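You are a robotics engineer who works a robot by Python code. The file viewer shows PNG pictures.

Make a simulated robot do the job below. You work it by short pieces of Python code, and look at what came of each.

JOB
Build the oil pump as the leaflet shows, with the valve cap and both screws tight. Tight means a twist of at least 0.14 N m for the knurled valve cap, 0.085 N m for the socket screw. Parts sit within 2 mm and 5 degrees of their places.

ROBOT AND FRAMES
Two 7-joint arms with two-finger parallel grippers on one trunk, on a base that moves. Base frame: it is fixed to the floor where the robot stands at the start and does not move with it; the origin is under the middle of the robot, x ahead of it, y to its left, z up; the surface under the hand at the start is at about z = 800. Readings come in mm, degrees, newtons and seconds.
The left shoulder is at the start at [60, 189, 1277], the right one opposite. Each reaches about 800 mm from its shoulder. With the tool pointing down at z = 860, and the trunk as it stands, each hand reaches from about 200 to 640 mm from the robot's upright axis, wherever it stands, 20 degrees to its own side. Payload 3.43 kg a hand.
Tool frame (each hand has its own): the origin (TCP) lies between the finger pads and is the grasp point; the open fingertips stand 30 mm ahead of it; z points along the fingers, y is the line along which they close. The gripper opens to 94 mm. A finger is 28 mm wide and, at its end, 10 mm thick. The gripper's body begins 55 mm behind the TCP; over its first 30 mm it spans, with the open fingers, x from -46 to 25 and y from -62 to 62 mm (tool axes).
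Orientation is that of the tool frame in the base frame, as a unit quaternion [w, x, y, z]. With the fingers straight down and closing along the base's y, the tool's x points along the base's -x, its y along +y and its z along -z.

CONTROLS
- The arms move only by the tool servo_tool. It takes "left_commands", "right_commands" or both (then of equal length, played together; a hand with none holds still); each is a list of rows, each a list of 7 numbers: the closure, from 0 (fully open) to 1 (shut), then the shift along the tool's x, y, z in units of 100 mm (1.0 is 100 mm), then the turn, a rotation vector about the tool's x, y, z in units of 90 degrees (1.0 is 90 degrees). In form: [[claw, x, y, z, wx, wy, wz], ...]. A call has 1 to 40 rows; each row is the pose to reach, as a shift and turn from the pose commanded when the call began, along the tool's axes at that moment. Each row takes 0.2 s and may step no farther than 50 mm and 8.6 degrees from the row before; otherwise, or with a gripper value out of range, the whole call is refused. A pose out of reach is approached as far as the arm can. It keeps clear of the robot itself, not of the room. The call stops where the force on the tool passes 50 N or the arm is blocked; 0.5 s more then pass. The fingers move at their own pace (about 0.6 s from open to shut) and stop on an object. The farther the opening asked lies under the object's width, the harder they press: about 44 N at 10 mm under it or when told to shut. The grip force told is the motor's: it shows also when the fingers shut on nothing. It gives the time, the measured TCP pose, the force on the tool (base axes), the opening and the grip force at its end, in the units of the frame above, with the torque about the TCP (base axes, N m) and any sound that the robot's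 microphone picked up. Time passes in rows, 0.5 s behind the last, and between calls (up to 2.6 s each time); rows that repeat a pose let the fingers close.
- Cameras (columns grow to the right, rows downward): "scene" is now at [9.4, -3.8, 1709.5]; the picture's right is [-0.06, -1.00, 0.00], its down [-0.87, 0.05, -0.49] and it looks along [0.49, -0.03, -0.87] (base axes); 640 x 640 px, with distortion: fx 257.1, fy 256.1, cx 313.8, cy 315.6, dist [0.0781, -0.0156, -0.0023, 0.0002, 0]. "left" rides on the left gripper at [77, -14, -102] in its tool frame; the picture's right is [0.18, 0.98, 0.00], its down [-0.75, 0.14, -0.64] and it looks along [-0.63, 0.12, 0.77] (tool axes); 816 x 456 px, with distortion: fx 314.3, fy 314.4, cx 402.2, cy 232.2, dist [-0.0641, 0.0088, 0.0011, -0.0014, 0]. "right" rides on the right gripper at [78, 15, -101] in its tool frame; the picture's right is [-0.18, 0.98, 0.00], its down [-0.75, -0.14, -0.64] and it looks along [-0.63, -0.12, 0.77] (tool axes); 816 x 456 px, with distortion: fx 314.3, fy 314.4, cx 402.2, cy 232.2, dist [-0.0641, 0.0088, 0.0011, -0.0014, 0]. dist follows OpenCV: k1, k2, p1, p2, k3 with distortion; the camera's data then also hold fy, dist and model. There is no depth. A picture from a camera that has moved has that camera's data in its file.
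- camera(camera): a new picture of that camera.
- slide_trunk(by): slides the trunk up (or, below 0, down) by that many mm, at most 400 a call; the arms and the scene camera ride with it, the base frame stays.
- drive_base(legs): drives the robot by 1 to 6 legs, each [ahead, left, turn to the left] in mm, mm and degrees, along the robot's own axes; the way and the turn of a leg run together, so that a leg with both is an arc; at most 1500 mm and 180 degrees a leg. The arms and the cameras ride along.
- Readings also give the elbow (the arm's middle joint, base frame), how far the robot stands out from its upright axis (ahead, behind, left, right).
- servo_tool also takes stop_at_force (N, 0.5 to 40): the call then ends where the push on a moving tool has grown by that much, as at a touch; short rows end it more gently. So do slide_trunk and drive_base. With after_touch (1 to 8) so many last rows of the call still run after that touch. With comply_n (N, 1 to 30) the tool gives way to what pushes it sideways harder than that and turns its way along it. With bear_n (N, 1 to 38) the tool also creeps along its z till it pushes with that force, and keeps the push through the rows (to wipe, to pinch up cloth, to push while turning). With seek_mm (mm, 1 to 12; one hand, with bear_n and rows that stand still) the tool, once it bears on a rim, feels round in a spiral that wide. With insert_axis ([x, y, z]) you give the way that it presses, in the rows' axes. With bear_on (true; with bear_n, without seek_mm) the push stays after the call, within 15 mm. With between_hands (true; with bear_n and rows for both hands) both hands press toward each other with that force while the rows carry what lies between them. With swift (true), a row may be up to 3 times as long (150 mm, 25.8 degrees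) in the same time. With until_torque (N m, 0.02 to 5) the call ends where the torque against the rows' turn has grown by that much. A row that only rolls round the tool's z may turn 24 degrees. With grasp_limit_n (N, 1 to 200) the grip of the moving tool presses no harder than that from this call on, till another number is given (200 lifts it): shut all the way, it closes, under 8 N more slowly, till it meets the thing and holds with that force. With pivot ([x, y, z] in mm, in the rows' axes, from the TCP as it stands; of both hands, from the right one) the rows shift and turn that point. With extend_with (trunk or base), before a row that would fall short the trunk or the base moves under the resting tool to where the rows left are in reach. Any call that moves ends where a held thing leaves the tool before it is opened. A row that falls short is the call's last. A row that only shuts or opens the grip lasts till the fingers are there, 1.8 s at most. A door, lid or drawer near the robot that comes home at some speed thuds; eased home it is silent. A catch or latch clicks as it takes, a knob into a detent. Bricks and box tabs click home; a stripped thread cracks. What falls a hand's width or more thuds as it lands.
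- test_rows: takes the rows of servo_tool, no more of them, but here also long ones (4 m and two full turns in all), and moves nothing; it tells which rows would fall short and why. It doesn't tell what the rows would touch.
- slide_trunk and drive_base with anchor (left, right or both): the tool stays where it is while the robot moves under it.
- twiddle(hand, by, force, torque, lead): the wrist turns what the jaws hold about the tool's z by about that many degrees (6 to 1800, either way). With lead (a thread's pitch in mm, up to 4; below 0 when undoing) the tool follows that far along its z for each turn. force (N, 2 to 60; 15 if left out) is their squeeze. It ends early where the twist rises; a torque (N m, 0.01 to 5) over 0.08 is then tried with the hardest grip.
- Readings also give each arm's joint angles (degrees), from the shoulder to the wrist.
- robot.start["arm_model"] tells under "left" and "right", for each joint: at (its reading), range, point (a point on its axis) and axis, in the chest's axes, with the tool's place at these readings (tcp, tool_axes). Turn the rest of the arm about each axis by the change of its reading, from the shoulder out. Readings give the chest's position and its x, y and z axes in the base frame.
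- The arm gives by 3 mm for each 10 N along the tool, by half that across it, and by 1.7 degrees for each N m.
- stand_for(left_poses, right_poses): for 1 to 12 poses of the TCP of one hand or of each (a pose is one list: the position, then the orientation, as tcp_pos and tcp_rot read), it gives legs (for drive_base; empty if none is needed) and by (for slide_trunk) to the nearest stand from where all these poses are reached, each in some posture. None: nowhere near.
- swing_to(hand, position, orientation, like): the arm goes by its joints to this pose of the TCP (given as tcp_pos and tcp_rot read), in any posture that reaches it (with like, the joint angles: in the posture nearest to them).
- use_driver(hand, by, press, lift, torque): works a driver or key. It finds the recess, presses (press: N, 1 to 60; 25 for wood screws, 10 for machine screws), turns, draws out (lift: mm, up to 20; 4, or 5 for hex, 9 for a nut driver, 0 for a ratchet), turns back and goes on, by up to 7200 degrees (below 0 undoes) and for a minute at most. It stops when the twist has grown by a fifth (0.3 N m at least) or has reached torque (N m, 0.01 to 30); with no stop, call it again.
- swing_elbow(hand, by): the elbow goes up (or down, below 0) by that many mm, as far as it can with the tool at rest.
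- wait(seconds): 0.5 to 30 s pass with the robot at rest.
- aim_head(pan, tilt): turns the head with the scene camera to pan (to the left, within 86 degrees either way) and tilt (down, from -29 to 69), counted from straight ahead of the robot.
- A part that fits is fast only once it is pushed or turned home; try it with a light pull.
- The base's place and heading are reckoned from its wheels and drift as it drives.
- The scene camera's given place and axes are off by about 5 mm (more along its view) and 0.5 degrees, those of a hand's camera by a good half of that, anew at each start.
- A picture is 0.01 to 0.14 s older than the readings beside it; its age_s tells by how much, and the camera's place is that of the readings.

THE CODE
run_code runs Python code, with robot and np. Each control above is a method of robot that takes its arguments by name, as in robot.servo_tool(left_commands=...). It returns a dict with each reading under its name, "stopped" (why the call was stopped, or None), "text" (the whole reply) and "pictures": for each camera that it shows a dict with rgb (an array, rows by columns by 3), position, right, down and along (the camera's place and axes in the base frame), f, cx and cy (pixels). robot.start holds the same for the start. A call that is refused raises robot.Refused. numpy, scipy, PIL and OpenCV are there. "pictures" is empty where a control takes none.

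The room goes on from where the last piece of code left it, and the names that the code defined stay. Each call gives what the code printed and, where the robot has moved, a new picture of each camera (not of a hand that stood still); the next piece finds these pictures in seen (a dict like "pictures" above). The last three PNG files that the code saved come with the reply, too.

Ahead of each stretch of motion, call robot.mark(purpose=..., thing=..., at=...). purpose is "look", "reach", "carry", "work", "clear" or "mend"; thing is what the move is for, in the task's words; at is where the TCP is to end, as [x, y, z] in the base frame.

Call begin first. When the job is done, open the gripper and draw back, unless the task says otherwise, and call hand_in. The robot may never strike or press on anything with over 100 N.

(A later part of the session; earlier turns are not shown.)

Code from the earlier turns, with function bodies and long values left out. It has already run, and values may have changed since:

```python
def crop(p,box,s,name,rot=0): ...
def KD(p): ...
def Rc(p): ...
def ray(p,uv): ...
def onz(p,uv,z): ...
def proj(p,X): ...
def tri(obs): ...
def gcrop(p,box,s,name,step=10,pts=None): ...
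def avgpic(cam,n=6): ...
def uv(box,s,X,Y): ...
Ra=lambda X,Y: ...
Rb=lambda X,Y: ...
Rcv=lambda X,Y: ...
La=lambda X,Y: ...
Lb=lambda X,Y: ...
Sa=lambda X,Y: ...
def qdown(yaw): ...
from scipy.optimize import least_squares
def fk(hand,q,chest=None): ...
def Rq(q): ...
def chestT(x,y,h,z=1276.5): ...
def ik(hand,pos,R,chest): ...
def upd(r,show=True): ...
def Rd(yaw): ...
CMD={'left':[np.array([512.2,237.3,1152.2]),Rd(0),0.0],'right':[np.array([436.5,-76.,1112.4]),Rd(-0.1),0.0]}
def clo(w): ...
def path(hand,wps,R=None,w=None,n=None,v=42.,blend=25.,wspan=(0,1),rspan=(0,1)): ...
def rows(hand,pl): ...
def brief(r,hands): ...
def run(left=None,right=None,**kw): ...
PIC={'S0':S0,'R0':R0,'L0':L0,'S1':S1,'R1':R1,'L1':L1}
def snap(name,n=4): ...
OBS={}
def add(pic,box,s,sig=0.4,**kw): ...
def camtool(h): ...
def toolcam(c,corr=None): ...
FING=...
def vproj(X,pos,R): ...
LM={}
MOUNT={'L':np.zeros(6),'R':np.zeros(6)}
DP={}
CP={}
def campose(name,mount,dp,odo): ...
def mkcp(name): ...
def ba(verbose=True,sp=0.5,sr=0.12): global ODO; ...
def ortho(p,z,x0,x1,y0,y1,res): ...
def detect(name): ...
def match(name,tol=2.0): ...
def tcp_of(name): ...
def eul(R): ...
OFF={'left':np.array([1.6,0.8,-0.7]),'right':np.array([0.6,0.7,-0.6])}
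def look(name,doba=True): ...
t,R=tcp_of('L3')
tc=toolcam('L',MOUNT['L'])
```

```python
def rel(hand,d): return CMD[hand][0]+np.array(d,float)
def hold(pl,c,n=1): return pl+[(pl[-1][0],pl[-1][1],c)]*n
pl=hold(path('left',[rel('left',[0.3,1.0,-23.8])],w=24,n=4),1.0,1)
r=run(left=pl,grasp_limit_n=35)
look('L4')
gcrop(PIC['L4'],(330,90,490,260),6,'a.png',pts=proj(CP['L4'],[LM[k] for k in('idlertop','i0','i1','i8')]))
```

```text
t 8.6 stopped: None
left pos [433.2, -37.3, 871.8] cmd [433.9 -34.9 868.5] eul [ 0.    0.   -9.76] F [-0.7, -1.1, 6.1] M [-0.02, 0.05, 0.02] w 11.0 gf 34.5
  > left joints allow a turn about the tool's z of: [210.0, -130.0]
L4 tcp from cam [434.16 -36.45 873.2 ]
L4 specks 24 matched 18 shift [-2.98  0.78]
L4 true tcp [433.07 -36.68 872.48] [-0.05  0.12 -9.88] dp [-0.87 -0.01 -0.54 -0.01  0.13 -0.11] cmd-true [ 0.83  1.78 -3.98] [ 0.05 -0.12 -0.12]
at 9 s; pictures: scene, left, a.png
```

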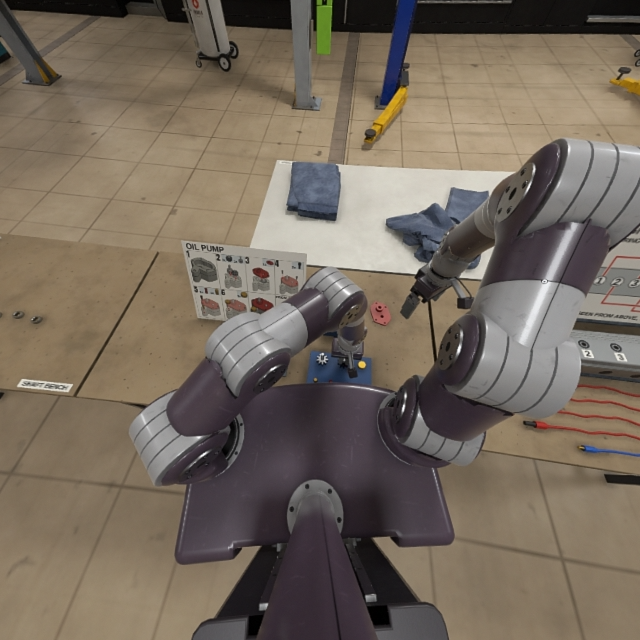

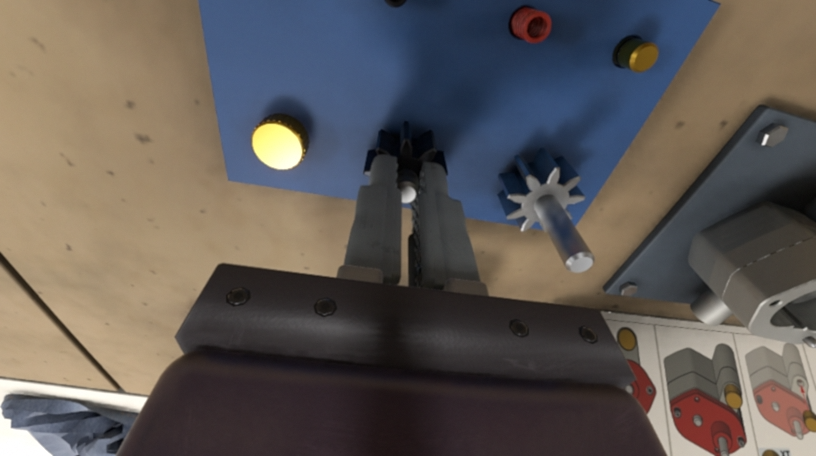

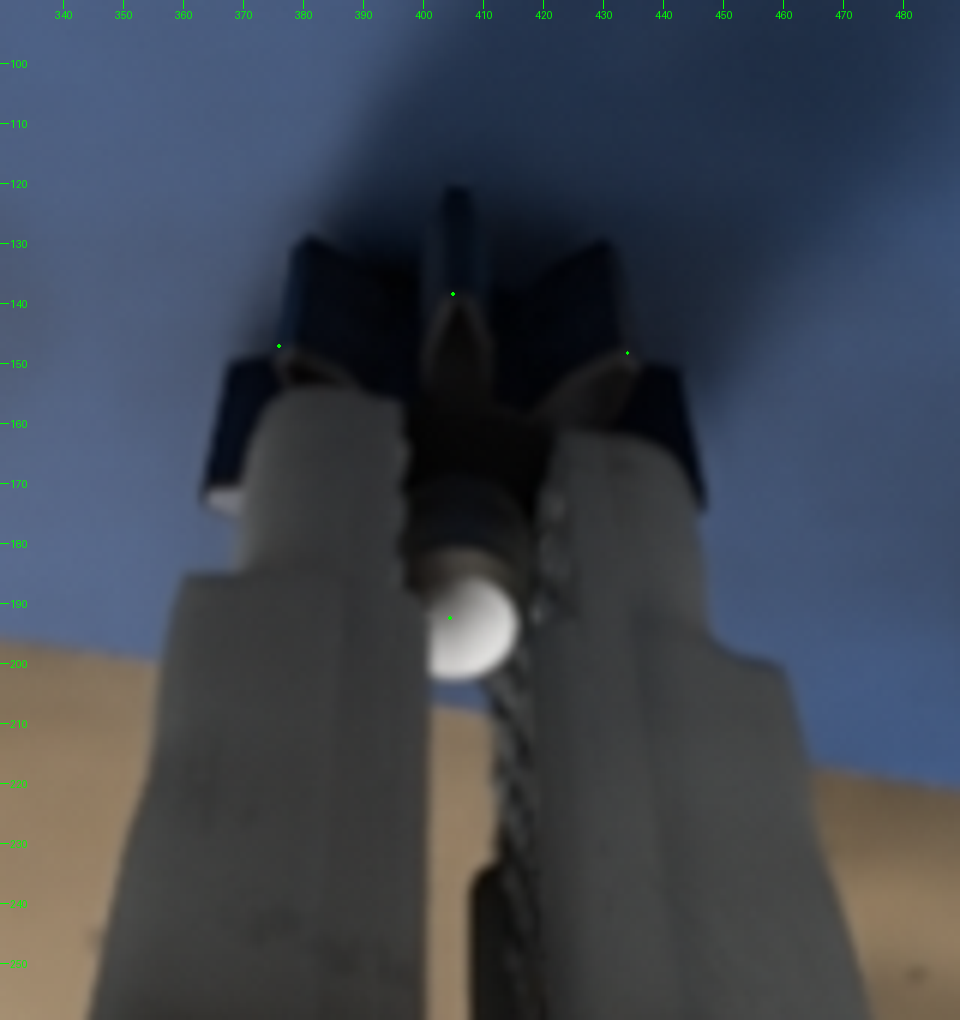

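```python
robot.mark(purpose='carry',thing='dark idler gear',at=[500,218,901])
p0=CMD['left'][0]
pl=path('left',[[p0[0],p0[1],980],[500.9,218.3,980],[500.9,218.3,933]],blend=40,v=38)
r=run(left=pl)
look('L5')
snap('R5');
def circ(c,r,z,n=36): a=np.linspace(0,2*np.pi,n,endpoint=False);return np.stack([c[0]+r*np.cos(a),c[1]+r*np.sin(a),np.full(n,z)],1)
gcrop(PIC['L5'],(290,40,560,270),4.5,'a.png',pts=proj(CP['L5'],np.vstack([[LM[k] for k in('scrR','scrL','valve','boreL','bolt2')],circ(LM['boreR'],22,866.8)])))
gcrop(PIC['R5'],(660,140,816,290),7,'b.png')
```

```text
t 12.1 stopped: None
left pos [498.8, 217.4, 932.6] cmd [500.9 218.3 933. ] eul [ 0.    0.   -9.76] F [-0.6, 0.4, -0.4] M [0.01, 0.0, -0.01] w 11.0 gf 34.0
  > left joints allow a turn about the tool's z of: [330.0, -330.0]
L5 tcp from cam [500.36 218.25 935.  ]
L5 specks 41 matched 29 shift [-1.27 -1.39]
L5 true tcp [500.03 217.92 934.3 ] [-0.02  0.04 -9.8 ] dp [-0.26 -0.24 -0.64 -0.03  0.06 -0.02] cmd-true [ 0.87  0.38 -1.3 ] [ 0.02 -0.04 -0.2 ]
R5 tcp from cam [ 497.77 -229.59 1109.57]
at 12 s; pictures: scene, left, a.png, b.png
```

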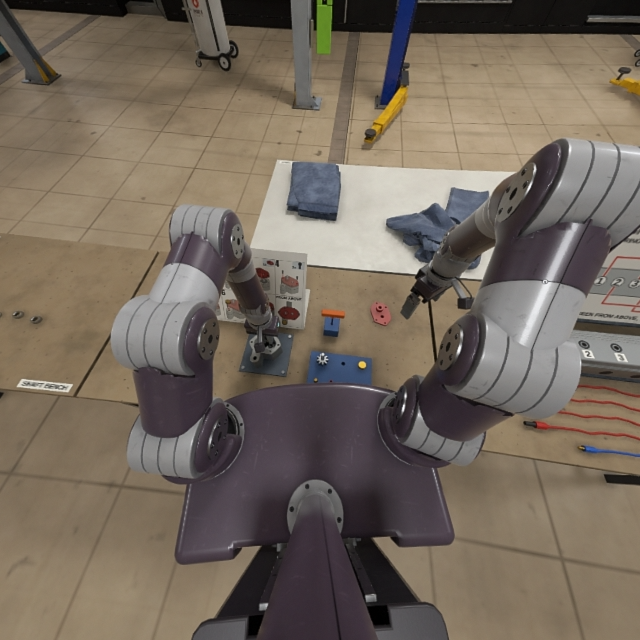

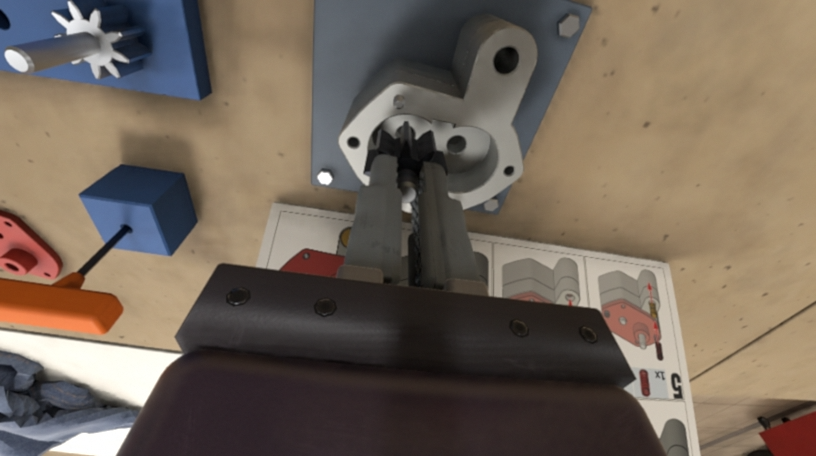

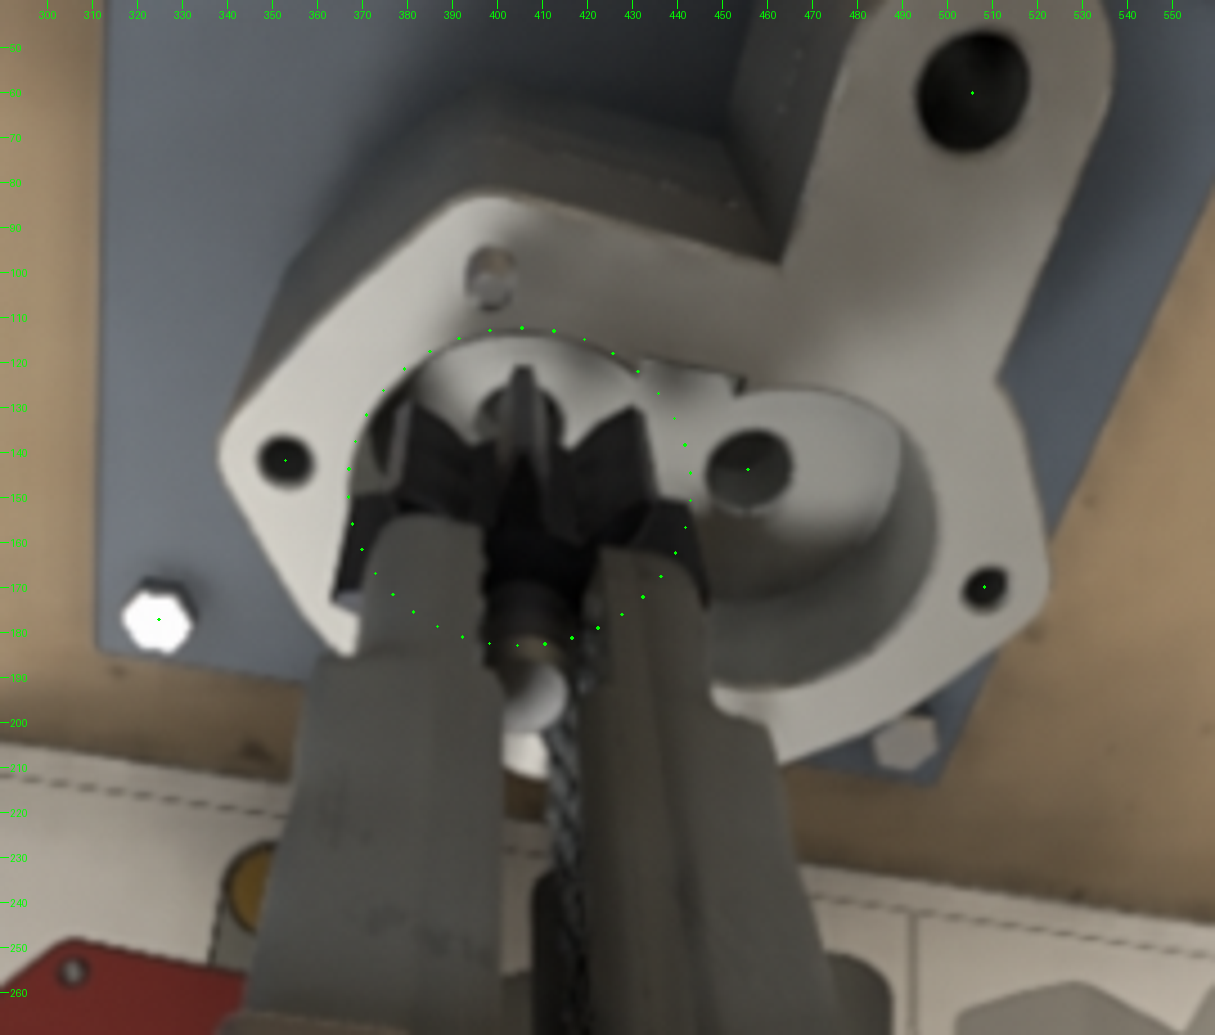

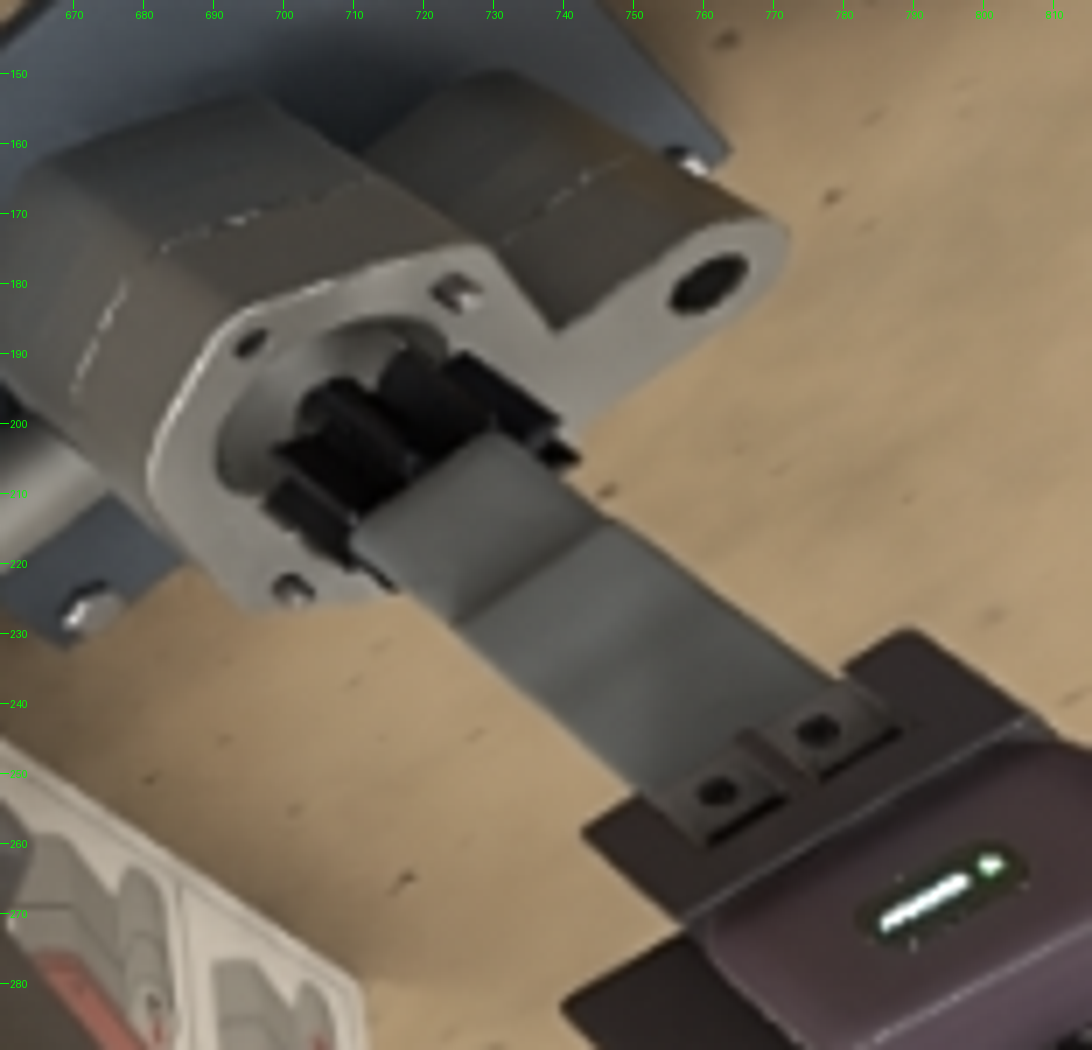

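```python
add('L5',(290,40),4.5,0.3,valve=(973,92),scrR=(286,461),scrL=(985,588),boreL=(749,469),bolt2=(157,622),bolt4=(906,743))
def autohole(name,l,r,z=None,dark=True,put=True,c=None):
    p=CP[name];c=LM[l] if c is None else c;z=c[2] if z is None else z;res=0.1;m=r+2
    im,xs,ys,u=ortho(p,z,c[0]-m,c[0]+m,c[1]-m,c[1]+m,res);g=im.astype(float).mean(2)
    X,Y=np.meshgrid(xs,ys,indexing='ij');d=np.hypot(X-c[0],Y-c[1])
    a=np.median(g[d<r*.7]);b=np.median(g[(d>r+.8)&(d<m)]);w=np.clip(((g-b)/(a-b)-.3)/.4,0,1)*(d<m)
    C=np.array([(w*X).sum()/w.sum(),(w*Y).sum()/w.sum(),z]);rr=np.sqrt(w.sum()*res*res/np.pi)
    print(name,l,'centre',C,'r',round(rr,2))
    if put: OBS[(name,l)]=(*proj(p,C),0.2)
    return C
for n in('L5','L2','L1'):
    for l,r_ in(('valve',6.5),('scrR',3.3),('scrL',3.3)): autohole(n,l,r_)
ba(False)
gcrop(PIC['L4'],(220,0,816,310),2.3,'a.png',step=20,pts=proj(CP['L4'],[LM[k] for k in('cap','spring','plunger','drivetop','bolt1','bolt2','d0','d1','d2','d5','d6','d7','traycornFR','scrR')]))
t4,R4=tcp_of('L4');t5,R5=tcp_of('L5');print(t4,eul(R4),t5,eul(R5))
for (X,Y),a in (((523,366),180),((636,406),140),((413,400),220)):
    x=uv((290,40),4.5,X,Y);e=20.8*np.array([np.cos(np.radians(a)),np.sin(np.radians(a)),0])
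    print(onz(CP['L4'],x,814.5)-e,onz(CP['L5'],x,814.5+t5[2]-t4[2])-e)
x=uv((330,90),6,459,627);print(onz(CP['L4'],x,851),onz(CP['L5'],x,851+t5[2]-t4[2]))
for l in('boreR','boreL','scrR','scrL','valve'):print(l,LM[l])
```

```text
L5 valve centre [451.39 266.91 867.28] r 6.24
L5 scrR centre [495.31 188.84 867.32] r 3.43
L5 scrL centre [512.08 281.27 867.36] r 3.16
L2 valve centre [451.66 266.62 867.28] r 6.02
L2 scrR centre [495.4  188.77 867.32] r 3.11
L2 scrL centre [512.08 281.05 867.36] r 2.89
L1 valve centre [451.57 267.02 867.28] r 6.26
L1 scrR centre [495.1  188.95 867.32] r 3.11
L1 scrL centre [511.9  281.24 867.36] r 2.99
[433.13 -36.61 872.6 ] [-0.05  0.1  -9.87] [500.06 217.87 934.18] [-0.    0.06 -9.79]
[433.25 -36.07 814.5 ] [500.23 218.42 876.08]
[432.97 -36.22 814.5 ] [499.94 218.27 876.08]
[432.53 -35.41 814.5 ] [499.53 219.09 876.08]
[433.4 -35.8 851. ] [500.36 218.69 912.58]
boreR [500.26 218.41 843.42]
boreL [506.32 251.6  843.4 ]
scrR [495.24 188.84 867.3 ]
scrL [511.94 281.18 867.35]
valve [451.43 266.88 867.18]
at 12 s; pictures: a.png
```

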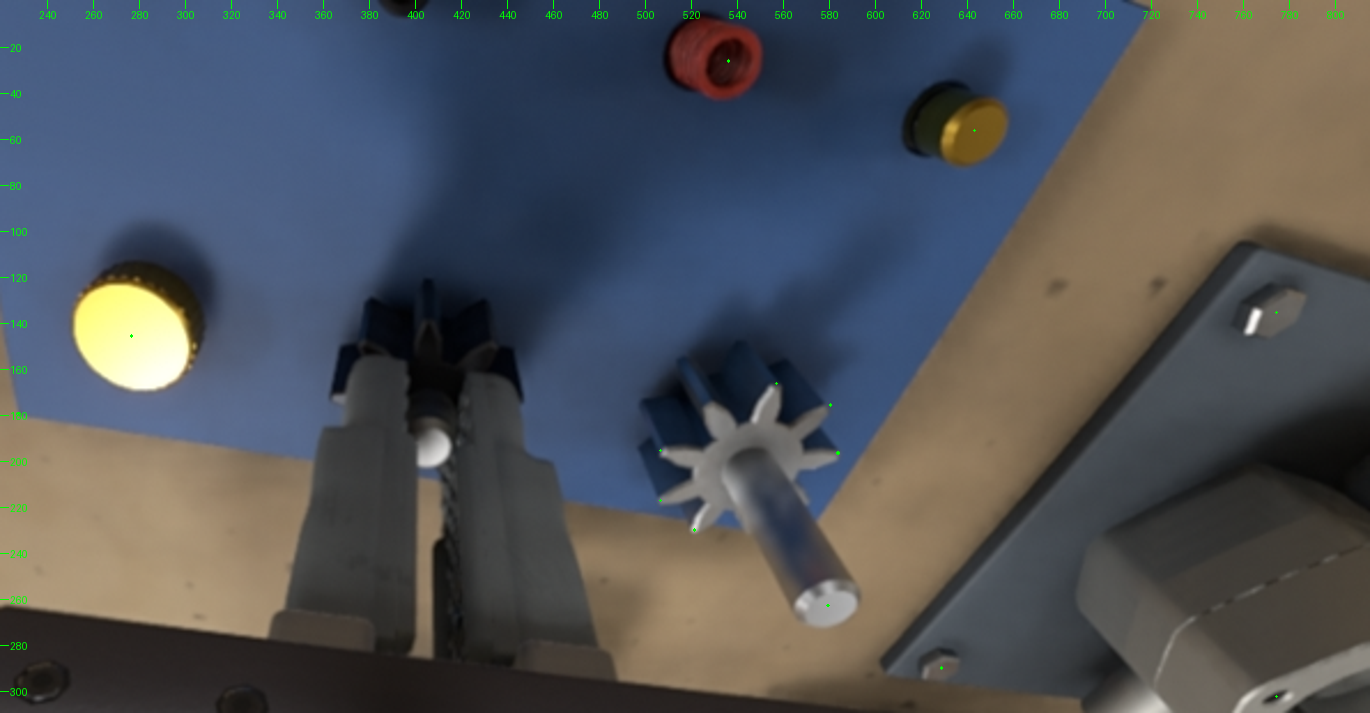

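```python
pl=path('left',[rel('left',[0.4,-0.15,-6]),rel('left',[0.4,-0.15,-34.5])],n=8,blend=2)
r=run(left=pl,stop_at_force=9)
look('L6')
gcrop(PIC['L6'],(290,60,580,290),4,'a.png',pts=proj(CP['L6'],np.vstack([[LM[k] for k in('scrR','scrL','valve','boreL','bolt2')],circ(LM['boreR'],21.6,867.3)])))
```

```text
t 14.2 stopped: None
left pos [500.0, 218.7, 899.4] cmd [501.3  218.15 898.5 ] eul [-0.1  -0.12 -9.76] F [2.9, 1.3, 0.0] M [0.08, -0.14, -0.01] w 11.0 gf 33.5
  > left joints allow a turn about the tool's z of: [330.0, -330.0]
L6 tcp from cam [500.14 217.83 901.44]
L6 specks 37 matched 36 shift [ 0.17 -0.69]
L6 true tcp [500.54 217.94 901.1 ] [-0.   -0.15 -9.77] dp [ 0.32 -0.04 -0.4  -0.04  0.02 -0.07] cmd-true [ 0.76  0.21 -2.6 ] [ 0.    0.15 -0.23]
at 14 s; pictures: scene, left, a.png
```

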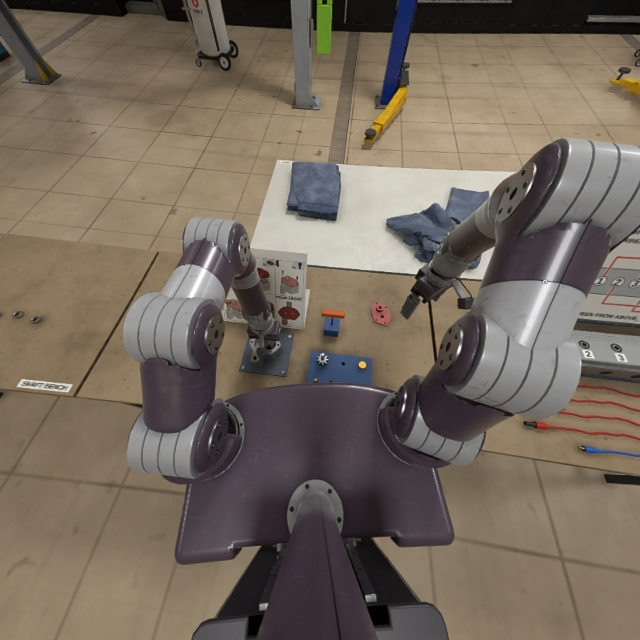

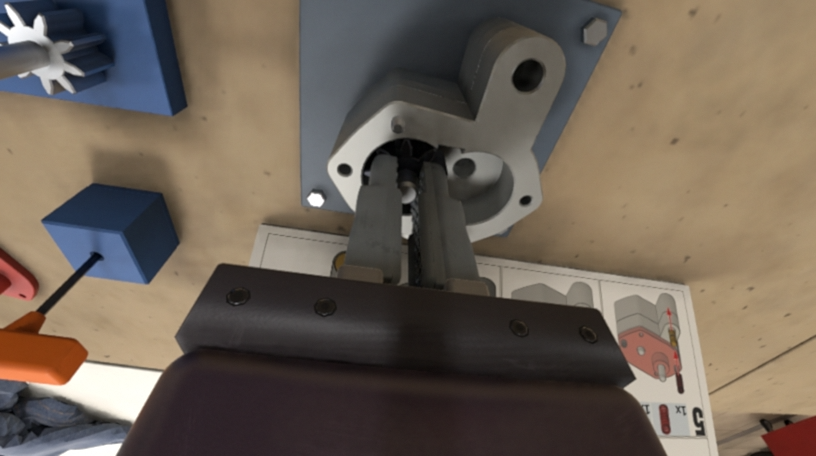

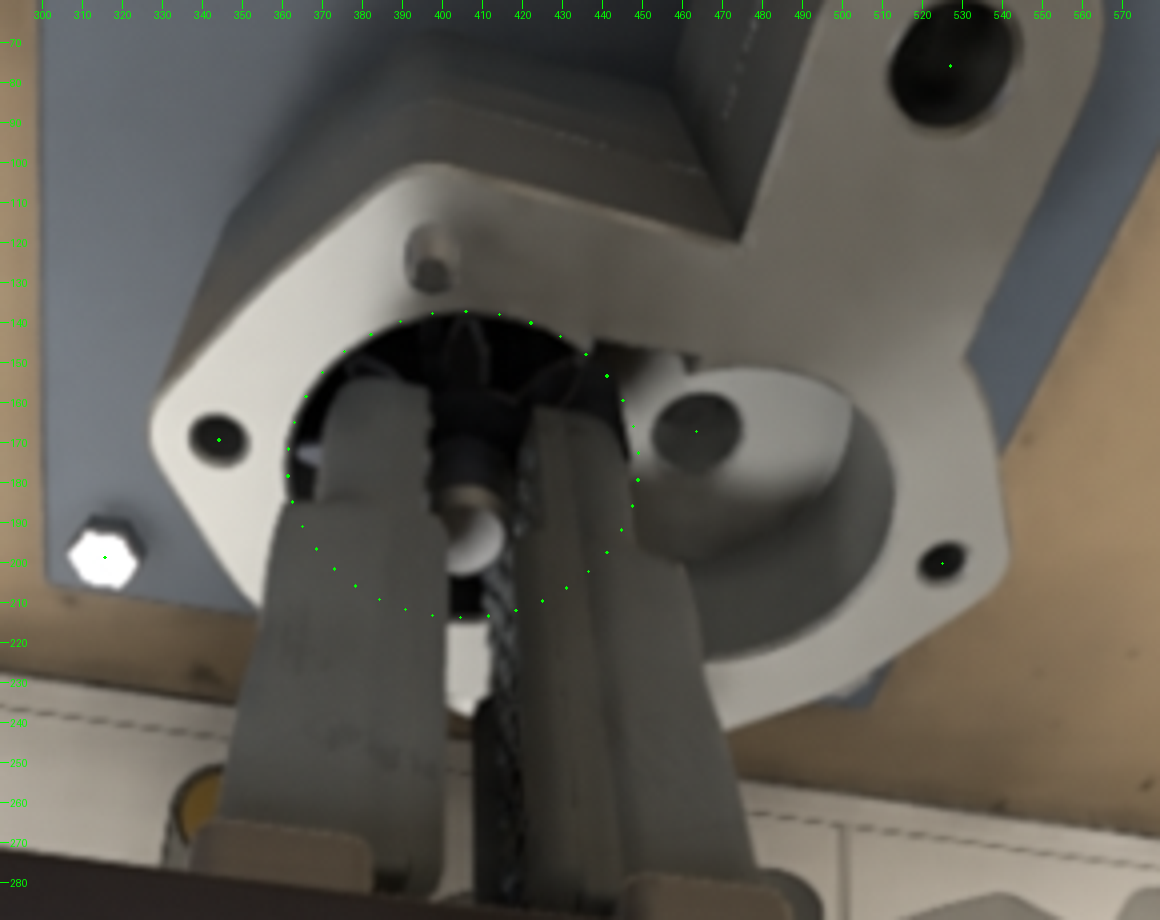

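```python
for l,r_ in(('valve',6.5),('scrR',3.3),('scrL',3.3)): autohole('L6',l,r_)
def opening(hand,w,n=2): return [(CMD[hand][0].copy(),CMD[hand][1],clo(w))]*n
def openpath(hand,w0,wps,**kw):
    pre=opening(hand,w0);c=CMD[hand][2];CMD[hand][2]=clo(w0)
    pl=pre+path(hand,wps,**kw);CMD[hand][2]=c;return pl
robot.mark(purpose='clear',thing='dark idler gear',at=[500,218,935])
r=run(left=openpath('left',28,[rel('left',[0,0,36])],n=3))
look('L7')
robot.mark(purpose='reach',thing='light drive gear',at=[445,37,886])
g=np.array([445.4,37.3,886])+[1.2,1.2,-1.8]
r=run(left=path('left',[[g[0],g[1],950],g],blend=25))
look('L8')
gcrop(PIC['L7'],(310,60,540,230),5,'a.png')
gcrop(PIC['L8'],(320,90,500,270),5,'b.png',pts=proj(CP['L8'],[LM[k] for k in('drivetop','d0','d1','d8')]))
```

```text
L6 valve centre [451.15 267.05 867.31] r 6.32
L6 scrR centre [495.12 188.86 867.42] r 3.49
L6 scrL centre [511.62 281.18 867.47] r 3.07
t 15.8 stopped: None
left pos [497.9, 217.5, 936.1] cmd [501.3  218.15 934.5 ] eul [-0.09 -0.24 -9.64] F [0.3, 0.7, 0.2] M [-0.02, 0.01, 0.01] w 28.2 gf 0.1
  > left joints allow a turn about the tool's z of: [330.0, -330.0]
L7 tcp from cam [498.95 217.07 936.1 ]
L7 specks 38 matched 37 shift [0.19 0.2 ]
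L7 true tcp [499.08 217.34 936.37] [ 0.03 -0.26 -9.78] dp [ 0.05  0.25  0.2  -0.03 -0.01  0.05] cmd-true [ 2.22  0.81 -1.87] [-0.03  0.26 -0.22]
t 18.1 stopped: None
left pos [445.2, 37.5, 884.0] cmd [446.6  38.5 884.2] eul [ 0.12 -0.1  -9.87] F [-0.4, -0.1, -0.4] M [-0.02, -0.01, -0.02] w 28.2 gf 0.0
  > left joints allow a turn about the tool's z of: [200.0, -140.0]
L8 tcp from cam [445.98  38.68 885.87]
L8 specks 23 matched 22 shift [-2.12  0.33]
L8 true tcp [445.01  37.95 885.49] [-0.02 -0.04 -9.84] dp [-0.82 -0.55 -0.26  0.05  0.06 -0.06] cmd-true [ 1.59  0.55 -1.29] [ 0.02  0.04 -0.16]
at 18 s; pictures: scene, left, a.png, b.png
```

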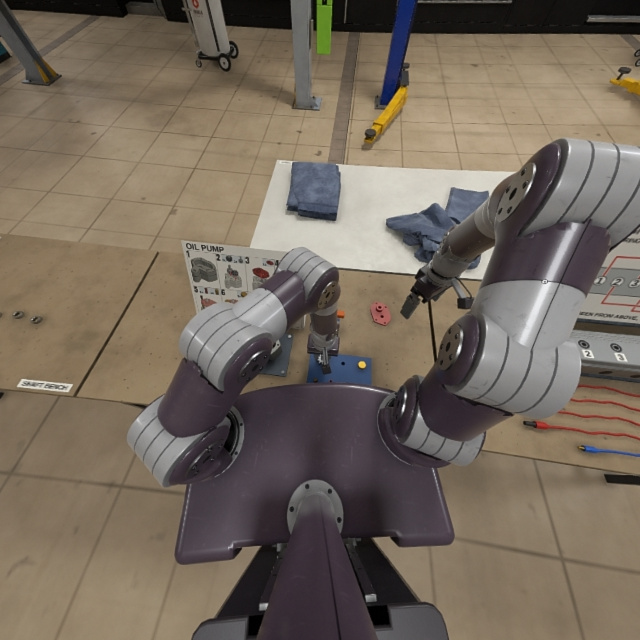

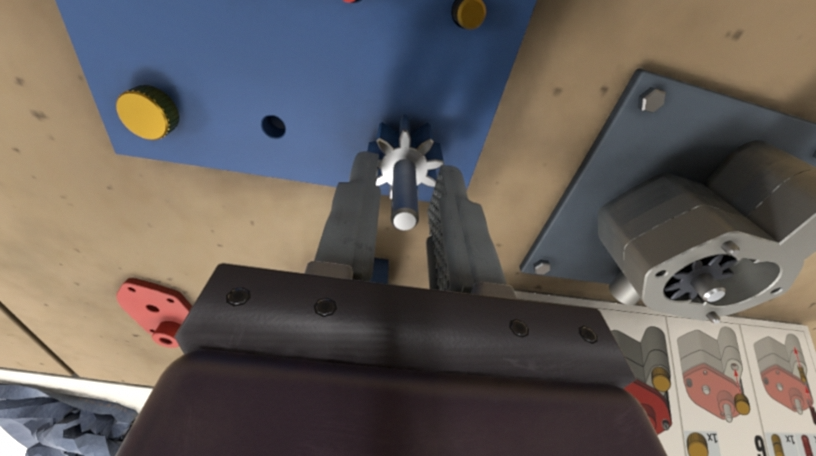

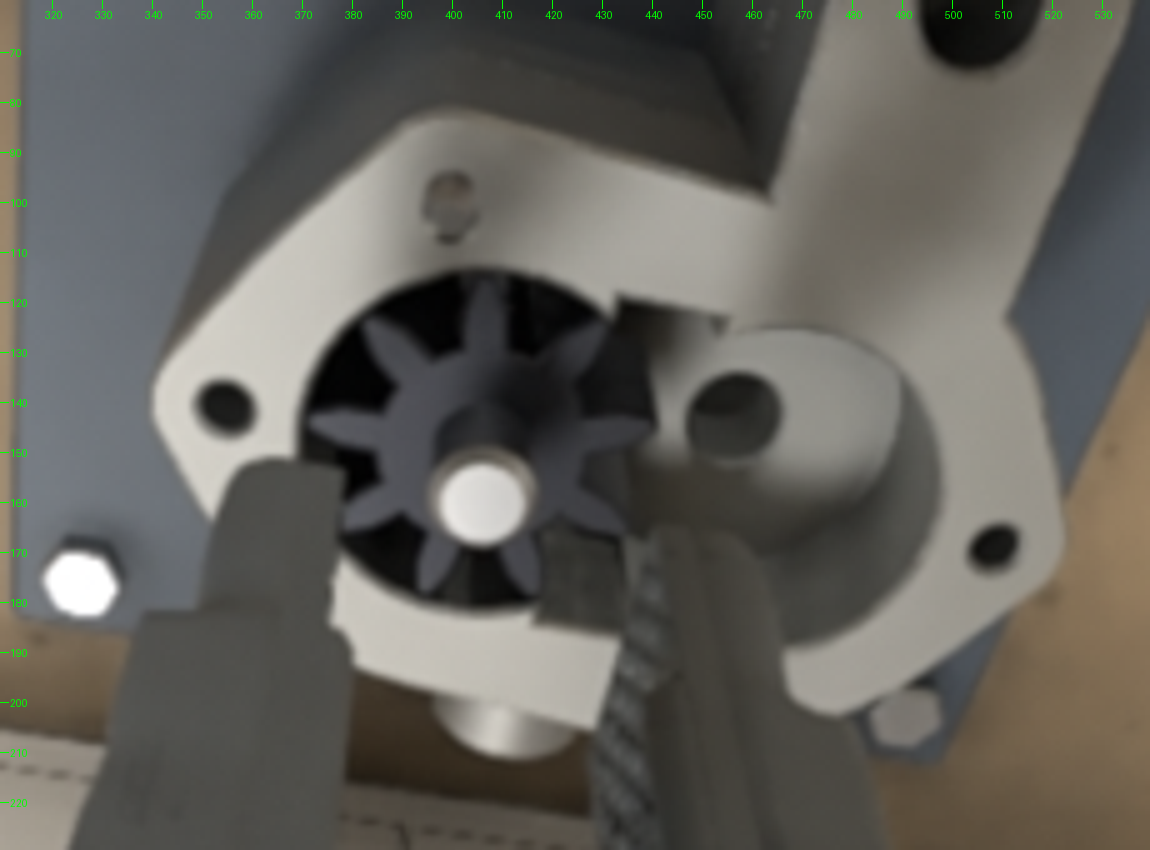

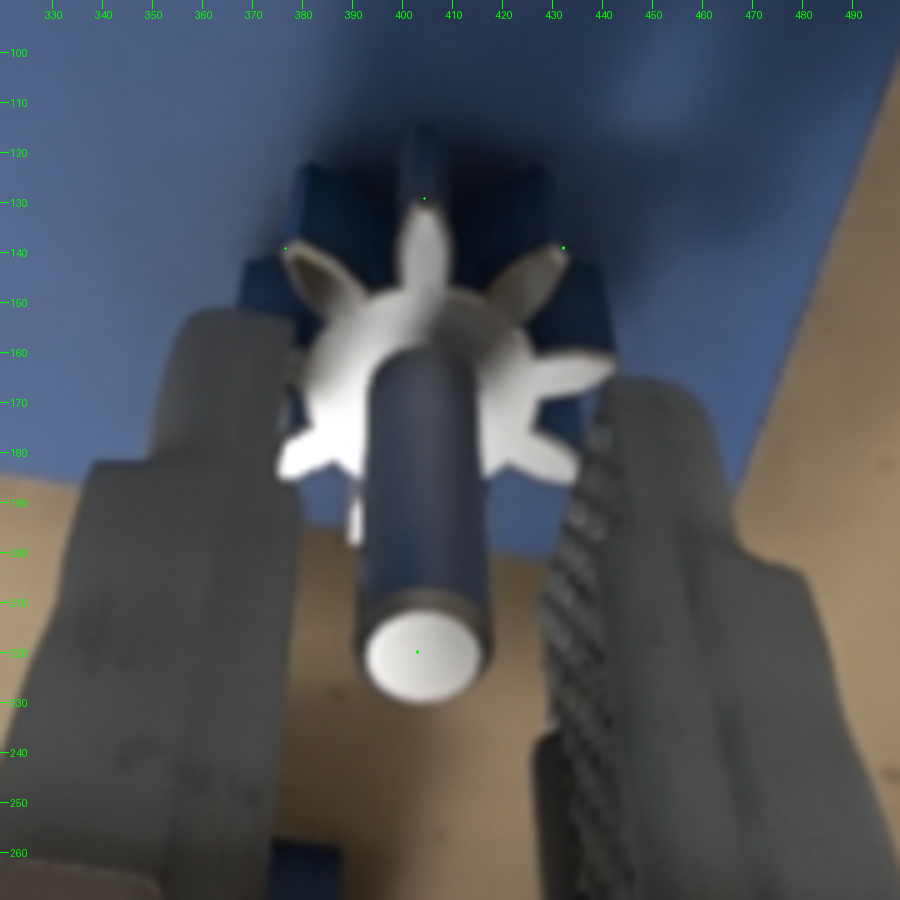

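```python
for l,r_ in(('valve',6.5),('scrR',3.3),('scrL',3.3)): autohole('L7',l,r_)
def phase(name,box,s,tips,z):
    ks=list(tips);A=np.array([onz(CP[name],uv(box,s,*tips[k]),z) for k in ks])
    def f(x): a=np.radians(x[3]-40*np.array(ks));return np.r_[x[0]+x[2]*np.cos(a)-A[:,0],x[1]+x[2]*np.sin(a)-A[:,1],(x[2]-20.7)]
    s=least_squares(f,[*A.mean(0)[:2],20,180]);print(name,'gear',s.x,np.abs(s.fun).max().round(2));return s.x
phase('L7',(310,60),5,{0:(487,277),1:(607,319),2:(655,427),3:(625,530),4:(531,594),5:(425,592),6:(342,524),7:(311,420),8:(365,316)},867)
print(onz(CP['L7'],uv((310,60),5,483,504),880.2))
robot.mark(purpose='carry',thing='light drive gear',at=[506,252,914])
r=run(left=[(CMD['left'][0],CMD['left'][1],1.0)])
look('L9')
p0=CMD['left'][0];g=np.array([506.4,251.4,944])+[0.9,0.4,-1.3]
r=run(left=path('left',[[p0[0],p0[1],992],[g[0],g[1],992],g],blend=35,v=38))
look('L10')
gcrop(PIC['L9'],(320,90,500,270),5,'b.png',pts=proj(CP['L9'],[LM[k] for k in('drivetop','d0','d1','d8')]))
gcrop(PIC['L10'],(290,70,490,260),6,'a.png',pts=proj(CP['L10'],np.vstack([[LM[k] for k in('scrR','scrL','valve')],circ(LM['boreL'],21.6,867.3)])))
```

```text
L7 valve centre [451.23 266.82 867.45] r 6.26
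L7 scrR centre [495.08 188.98 867.58] r 3.37
L7 scrL centre [511.72 281.18 867.58] r 3.13
L7 gear [500.19 218.48  20.35 179.63] 0.82
[500.34 218.4  880.2 ]
t 19.1 stopped: None
left pos [445.1, 37.4, 884.4] cmd [446.6  38.5 884.2] eul [ 0.11  0.01 -9.64] F [0.2, -0.5, 0.6] M [-0.04, 0.01, -0.05] w 11.4 gf 34.2
  > left_mean force: [0.07, 0.26, -0.02]
  > right_mean force: [0.05, 0.24, -0.32]
  > left joints allow a turn about the tool's z of: [200.0, -140.0]
L9 tcp from cam [444.77  37.91 886.02]
L9 specks 26 matched 24 shift [ 0.49 -0.62]
L9 true tcp [444.8   37.61 885.99] [ 0.1   0.07 -9.78] dp [ 0.14 -0.1   0.06 -0.04 -0.02  0.  ] cmd-true [ 1.8   0.89 -1.79] [-0.1  -0.07 -0.22]
t 22.2 stopped: None
left pos [507.1, 251.3, 943.1] cmd [507.3 251.8 942.7] eul [-0.1  -0.12 -9.76] F [-0.5, -0.4, -0.9] M [0.0, -0.01, 0.01] w 11.3 gf 33.8
  > left joints allow a turn about the tool's z of: [160.0, -340.0]
L10 tcp from cam [507.54 250.63 943.74]
L10 specks 44 matched 33 shift [-0.29  1.7 ]
L10 true tcp [506.5  251.15 944.38] [ 0.02  0.09 -9.85] dp [-0.7   0.36  0.9   0.06  0.    0.01] cmd-true [ 0.8   0.65 -1.68] [-0.02 -0.09 -0.15]
at 22 s; pictures: scene, left, b.png, a.png
```

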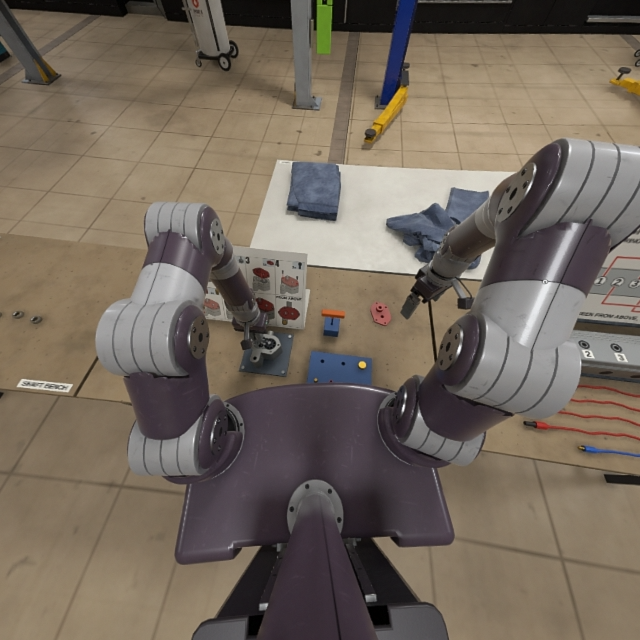

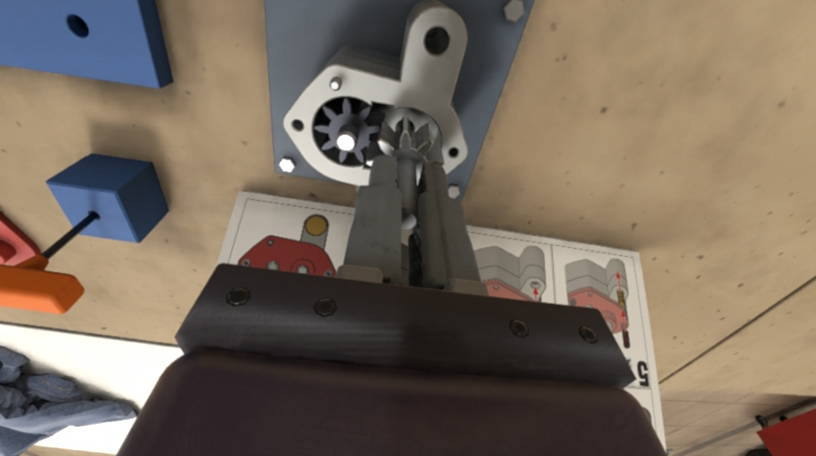

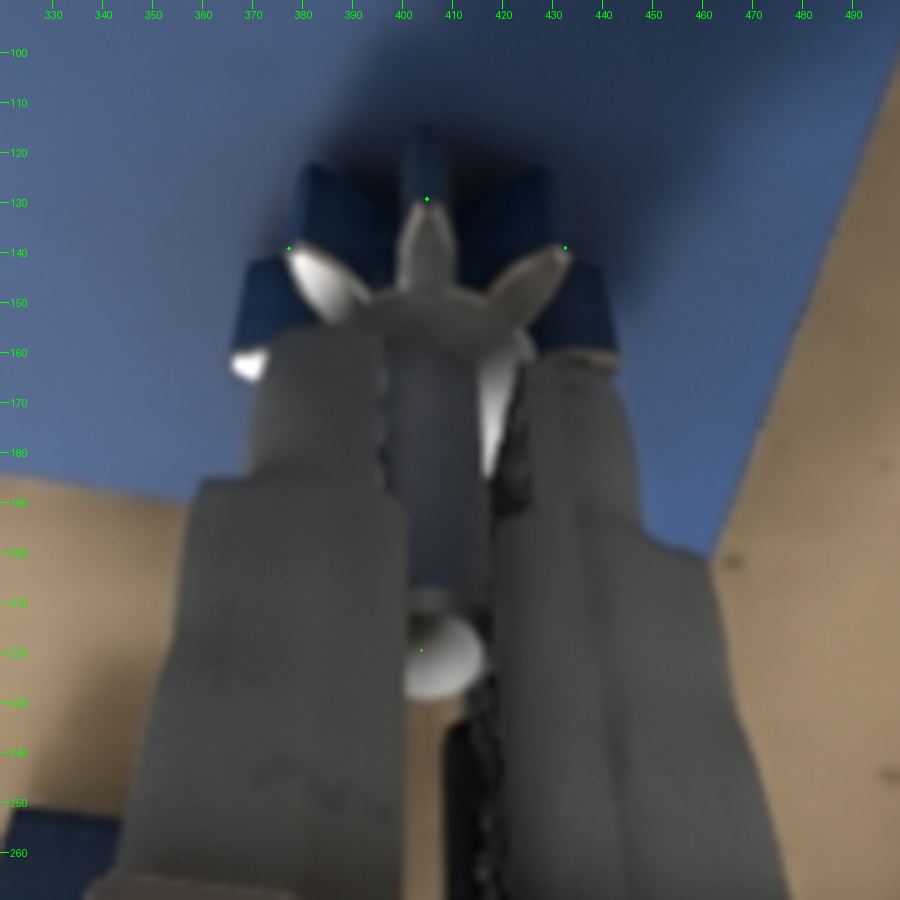

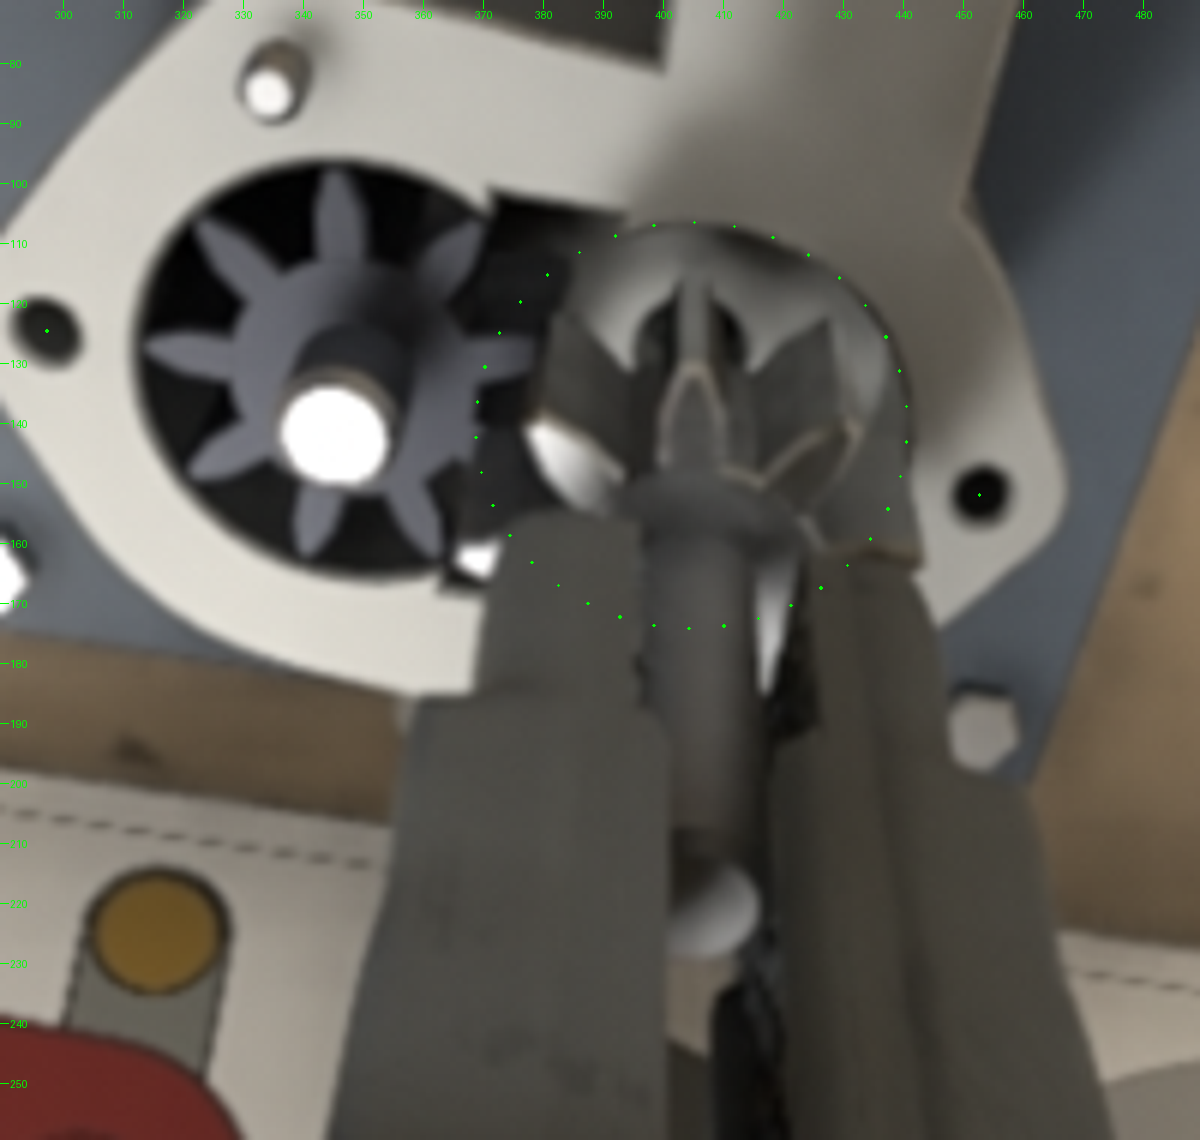

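```python
for l,r_ in(('valve',6.5),('scrR',3.3),('scrL',3.3)): autohole('L10',l,r_)
ba(False)
t9,_=tcp_of('L9');t10,_=tcp_of('L10')
zg=np.mean([LM['d%d'%k][2] for k in(0,1,2,5,6,7,8)]);print(zg,LM['boreL'],LM['drivetop'])
tips={0:(694,361),1:(859,423),2:(923,559),7:(456,556),8:(529,421)}
phase('L9',(290,70),6,tips,zg)
c=phase('L10',(290,70),6,tips,zg+t10[2]-t9[2])
d=np.array([506.4,251.6])-c[:2];print(d)
assert np.abs(d).max()<2
pl=path('left',[rel('left',[d[0],d[1],-2.5]),rel('left',[d[0],d[1],-31])],n=9,blend=1)
r=run(left=pl,stop_at_force=9)
look('L11')
gcrop(PIC['L11'],(270,80,490,260),5,'a.png',pts=proj(CP['L11'],np.vstack([[LM[k] for k in('scrR','scrL','valve')],circ(LM['boreL'],21.6,867.3)])))
```

```text
L10 valve centre [451.65 266.83 867.37] r 6.36
L10 scrR centre [495.36 188.83 867.47] r 3.37
L10 scrL centre [511.95 281.24 867.47] r 3.08
838.1511810374033 [506.38 251.55 843.57] [445.6   37.37 883.11]
L9 gear [446.05  37.88  20.94 180.09] 0.4
L10 gear [507.62 251.37  20.94 180.05] 0.4
[-1.22  0.23]
t 24.2 stopped: None
left pos [503.3, 251.5, 913.5] cmd [506.08 252.03 911.7 ] eul [ 0.13 -0.22 -9.76] F [2.1, 1.0, -0.9] M [0.06, -0.14, 0.0] w 11.3 gf 33.6
  > left joints allow a turn about the tool's z of: [330.0, -340.0]
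L11 tcp from cam [505.08 251.32 914.13]
L11 specks 41 matched 36 shift [0.33 0.46]
L11 true tcp [505.31 251.43 913.95] [ 0.05 -0.19 -9.81] dp [ 0.31  0.32 -0.12 -0.   -0.01  0.03] cmd-true [ 0.77  0.6  -2.25] [-0.05  0.19 -0.19]
at 24 s; pictures: scene, left, a.png
```

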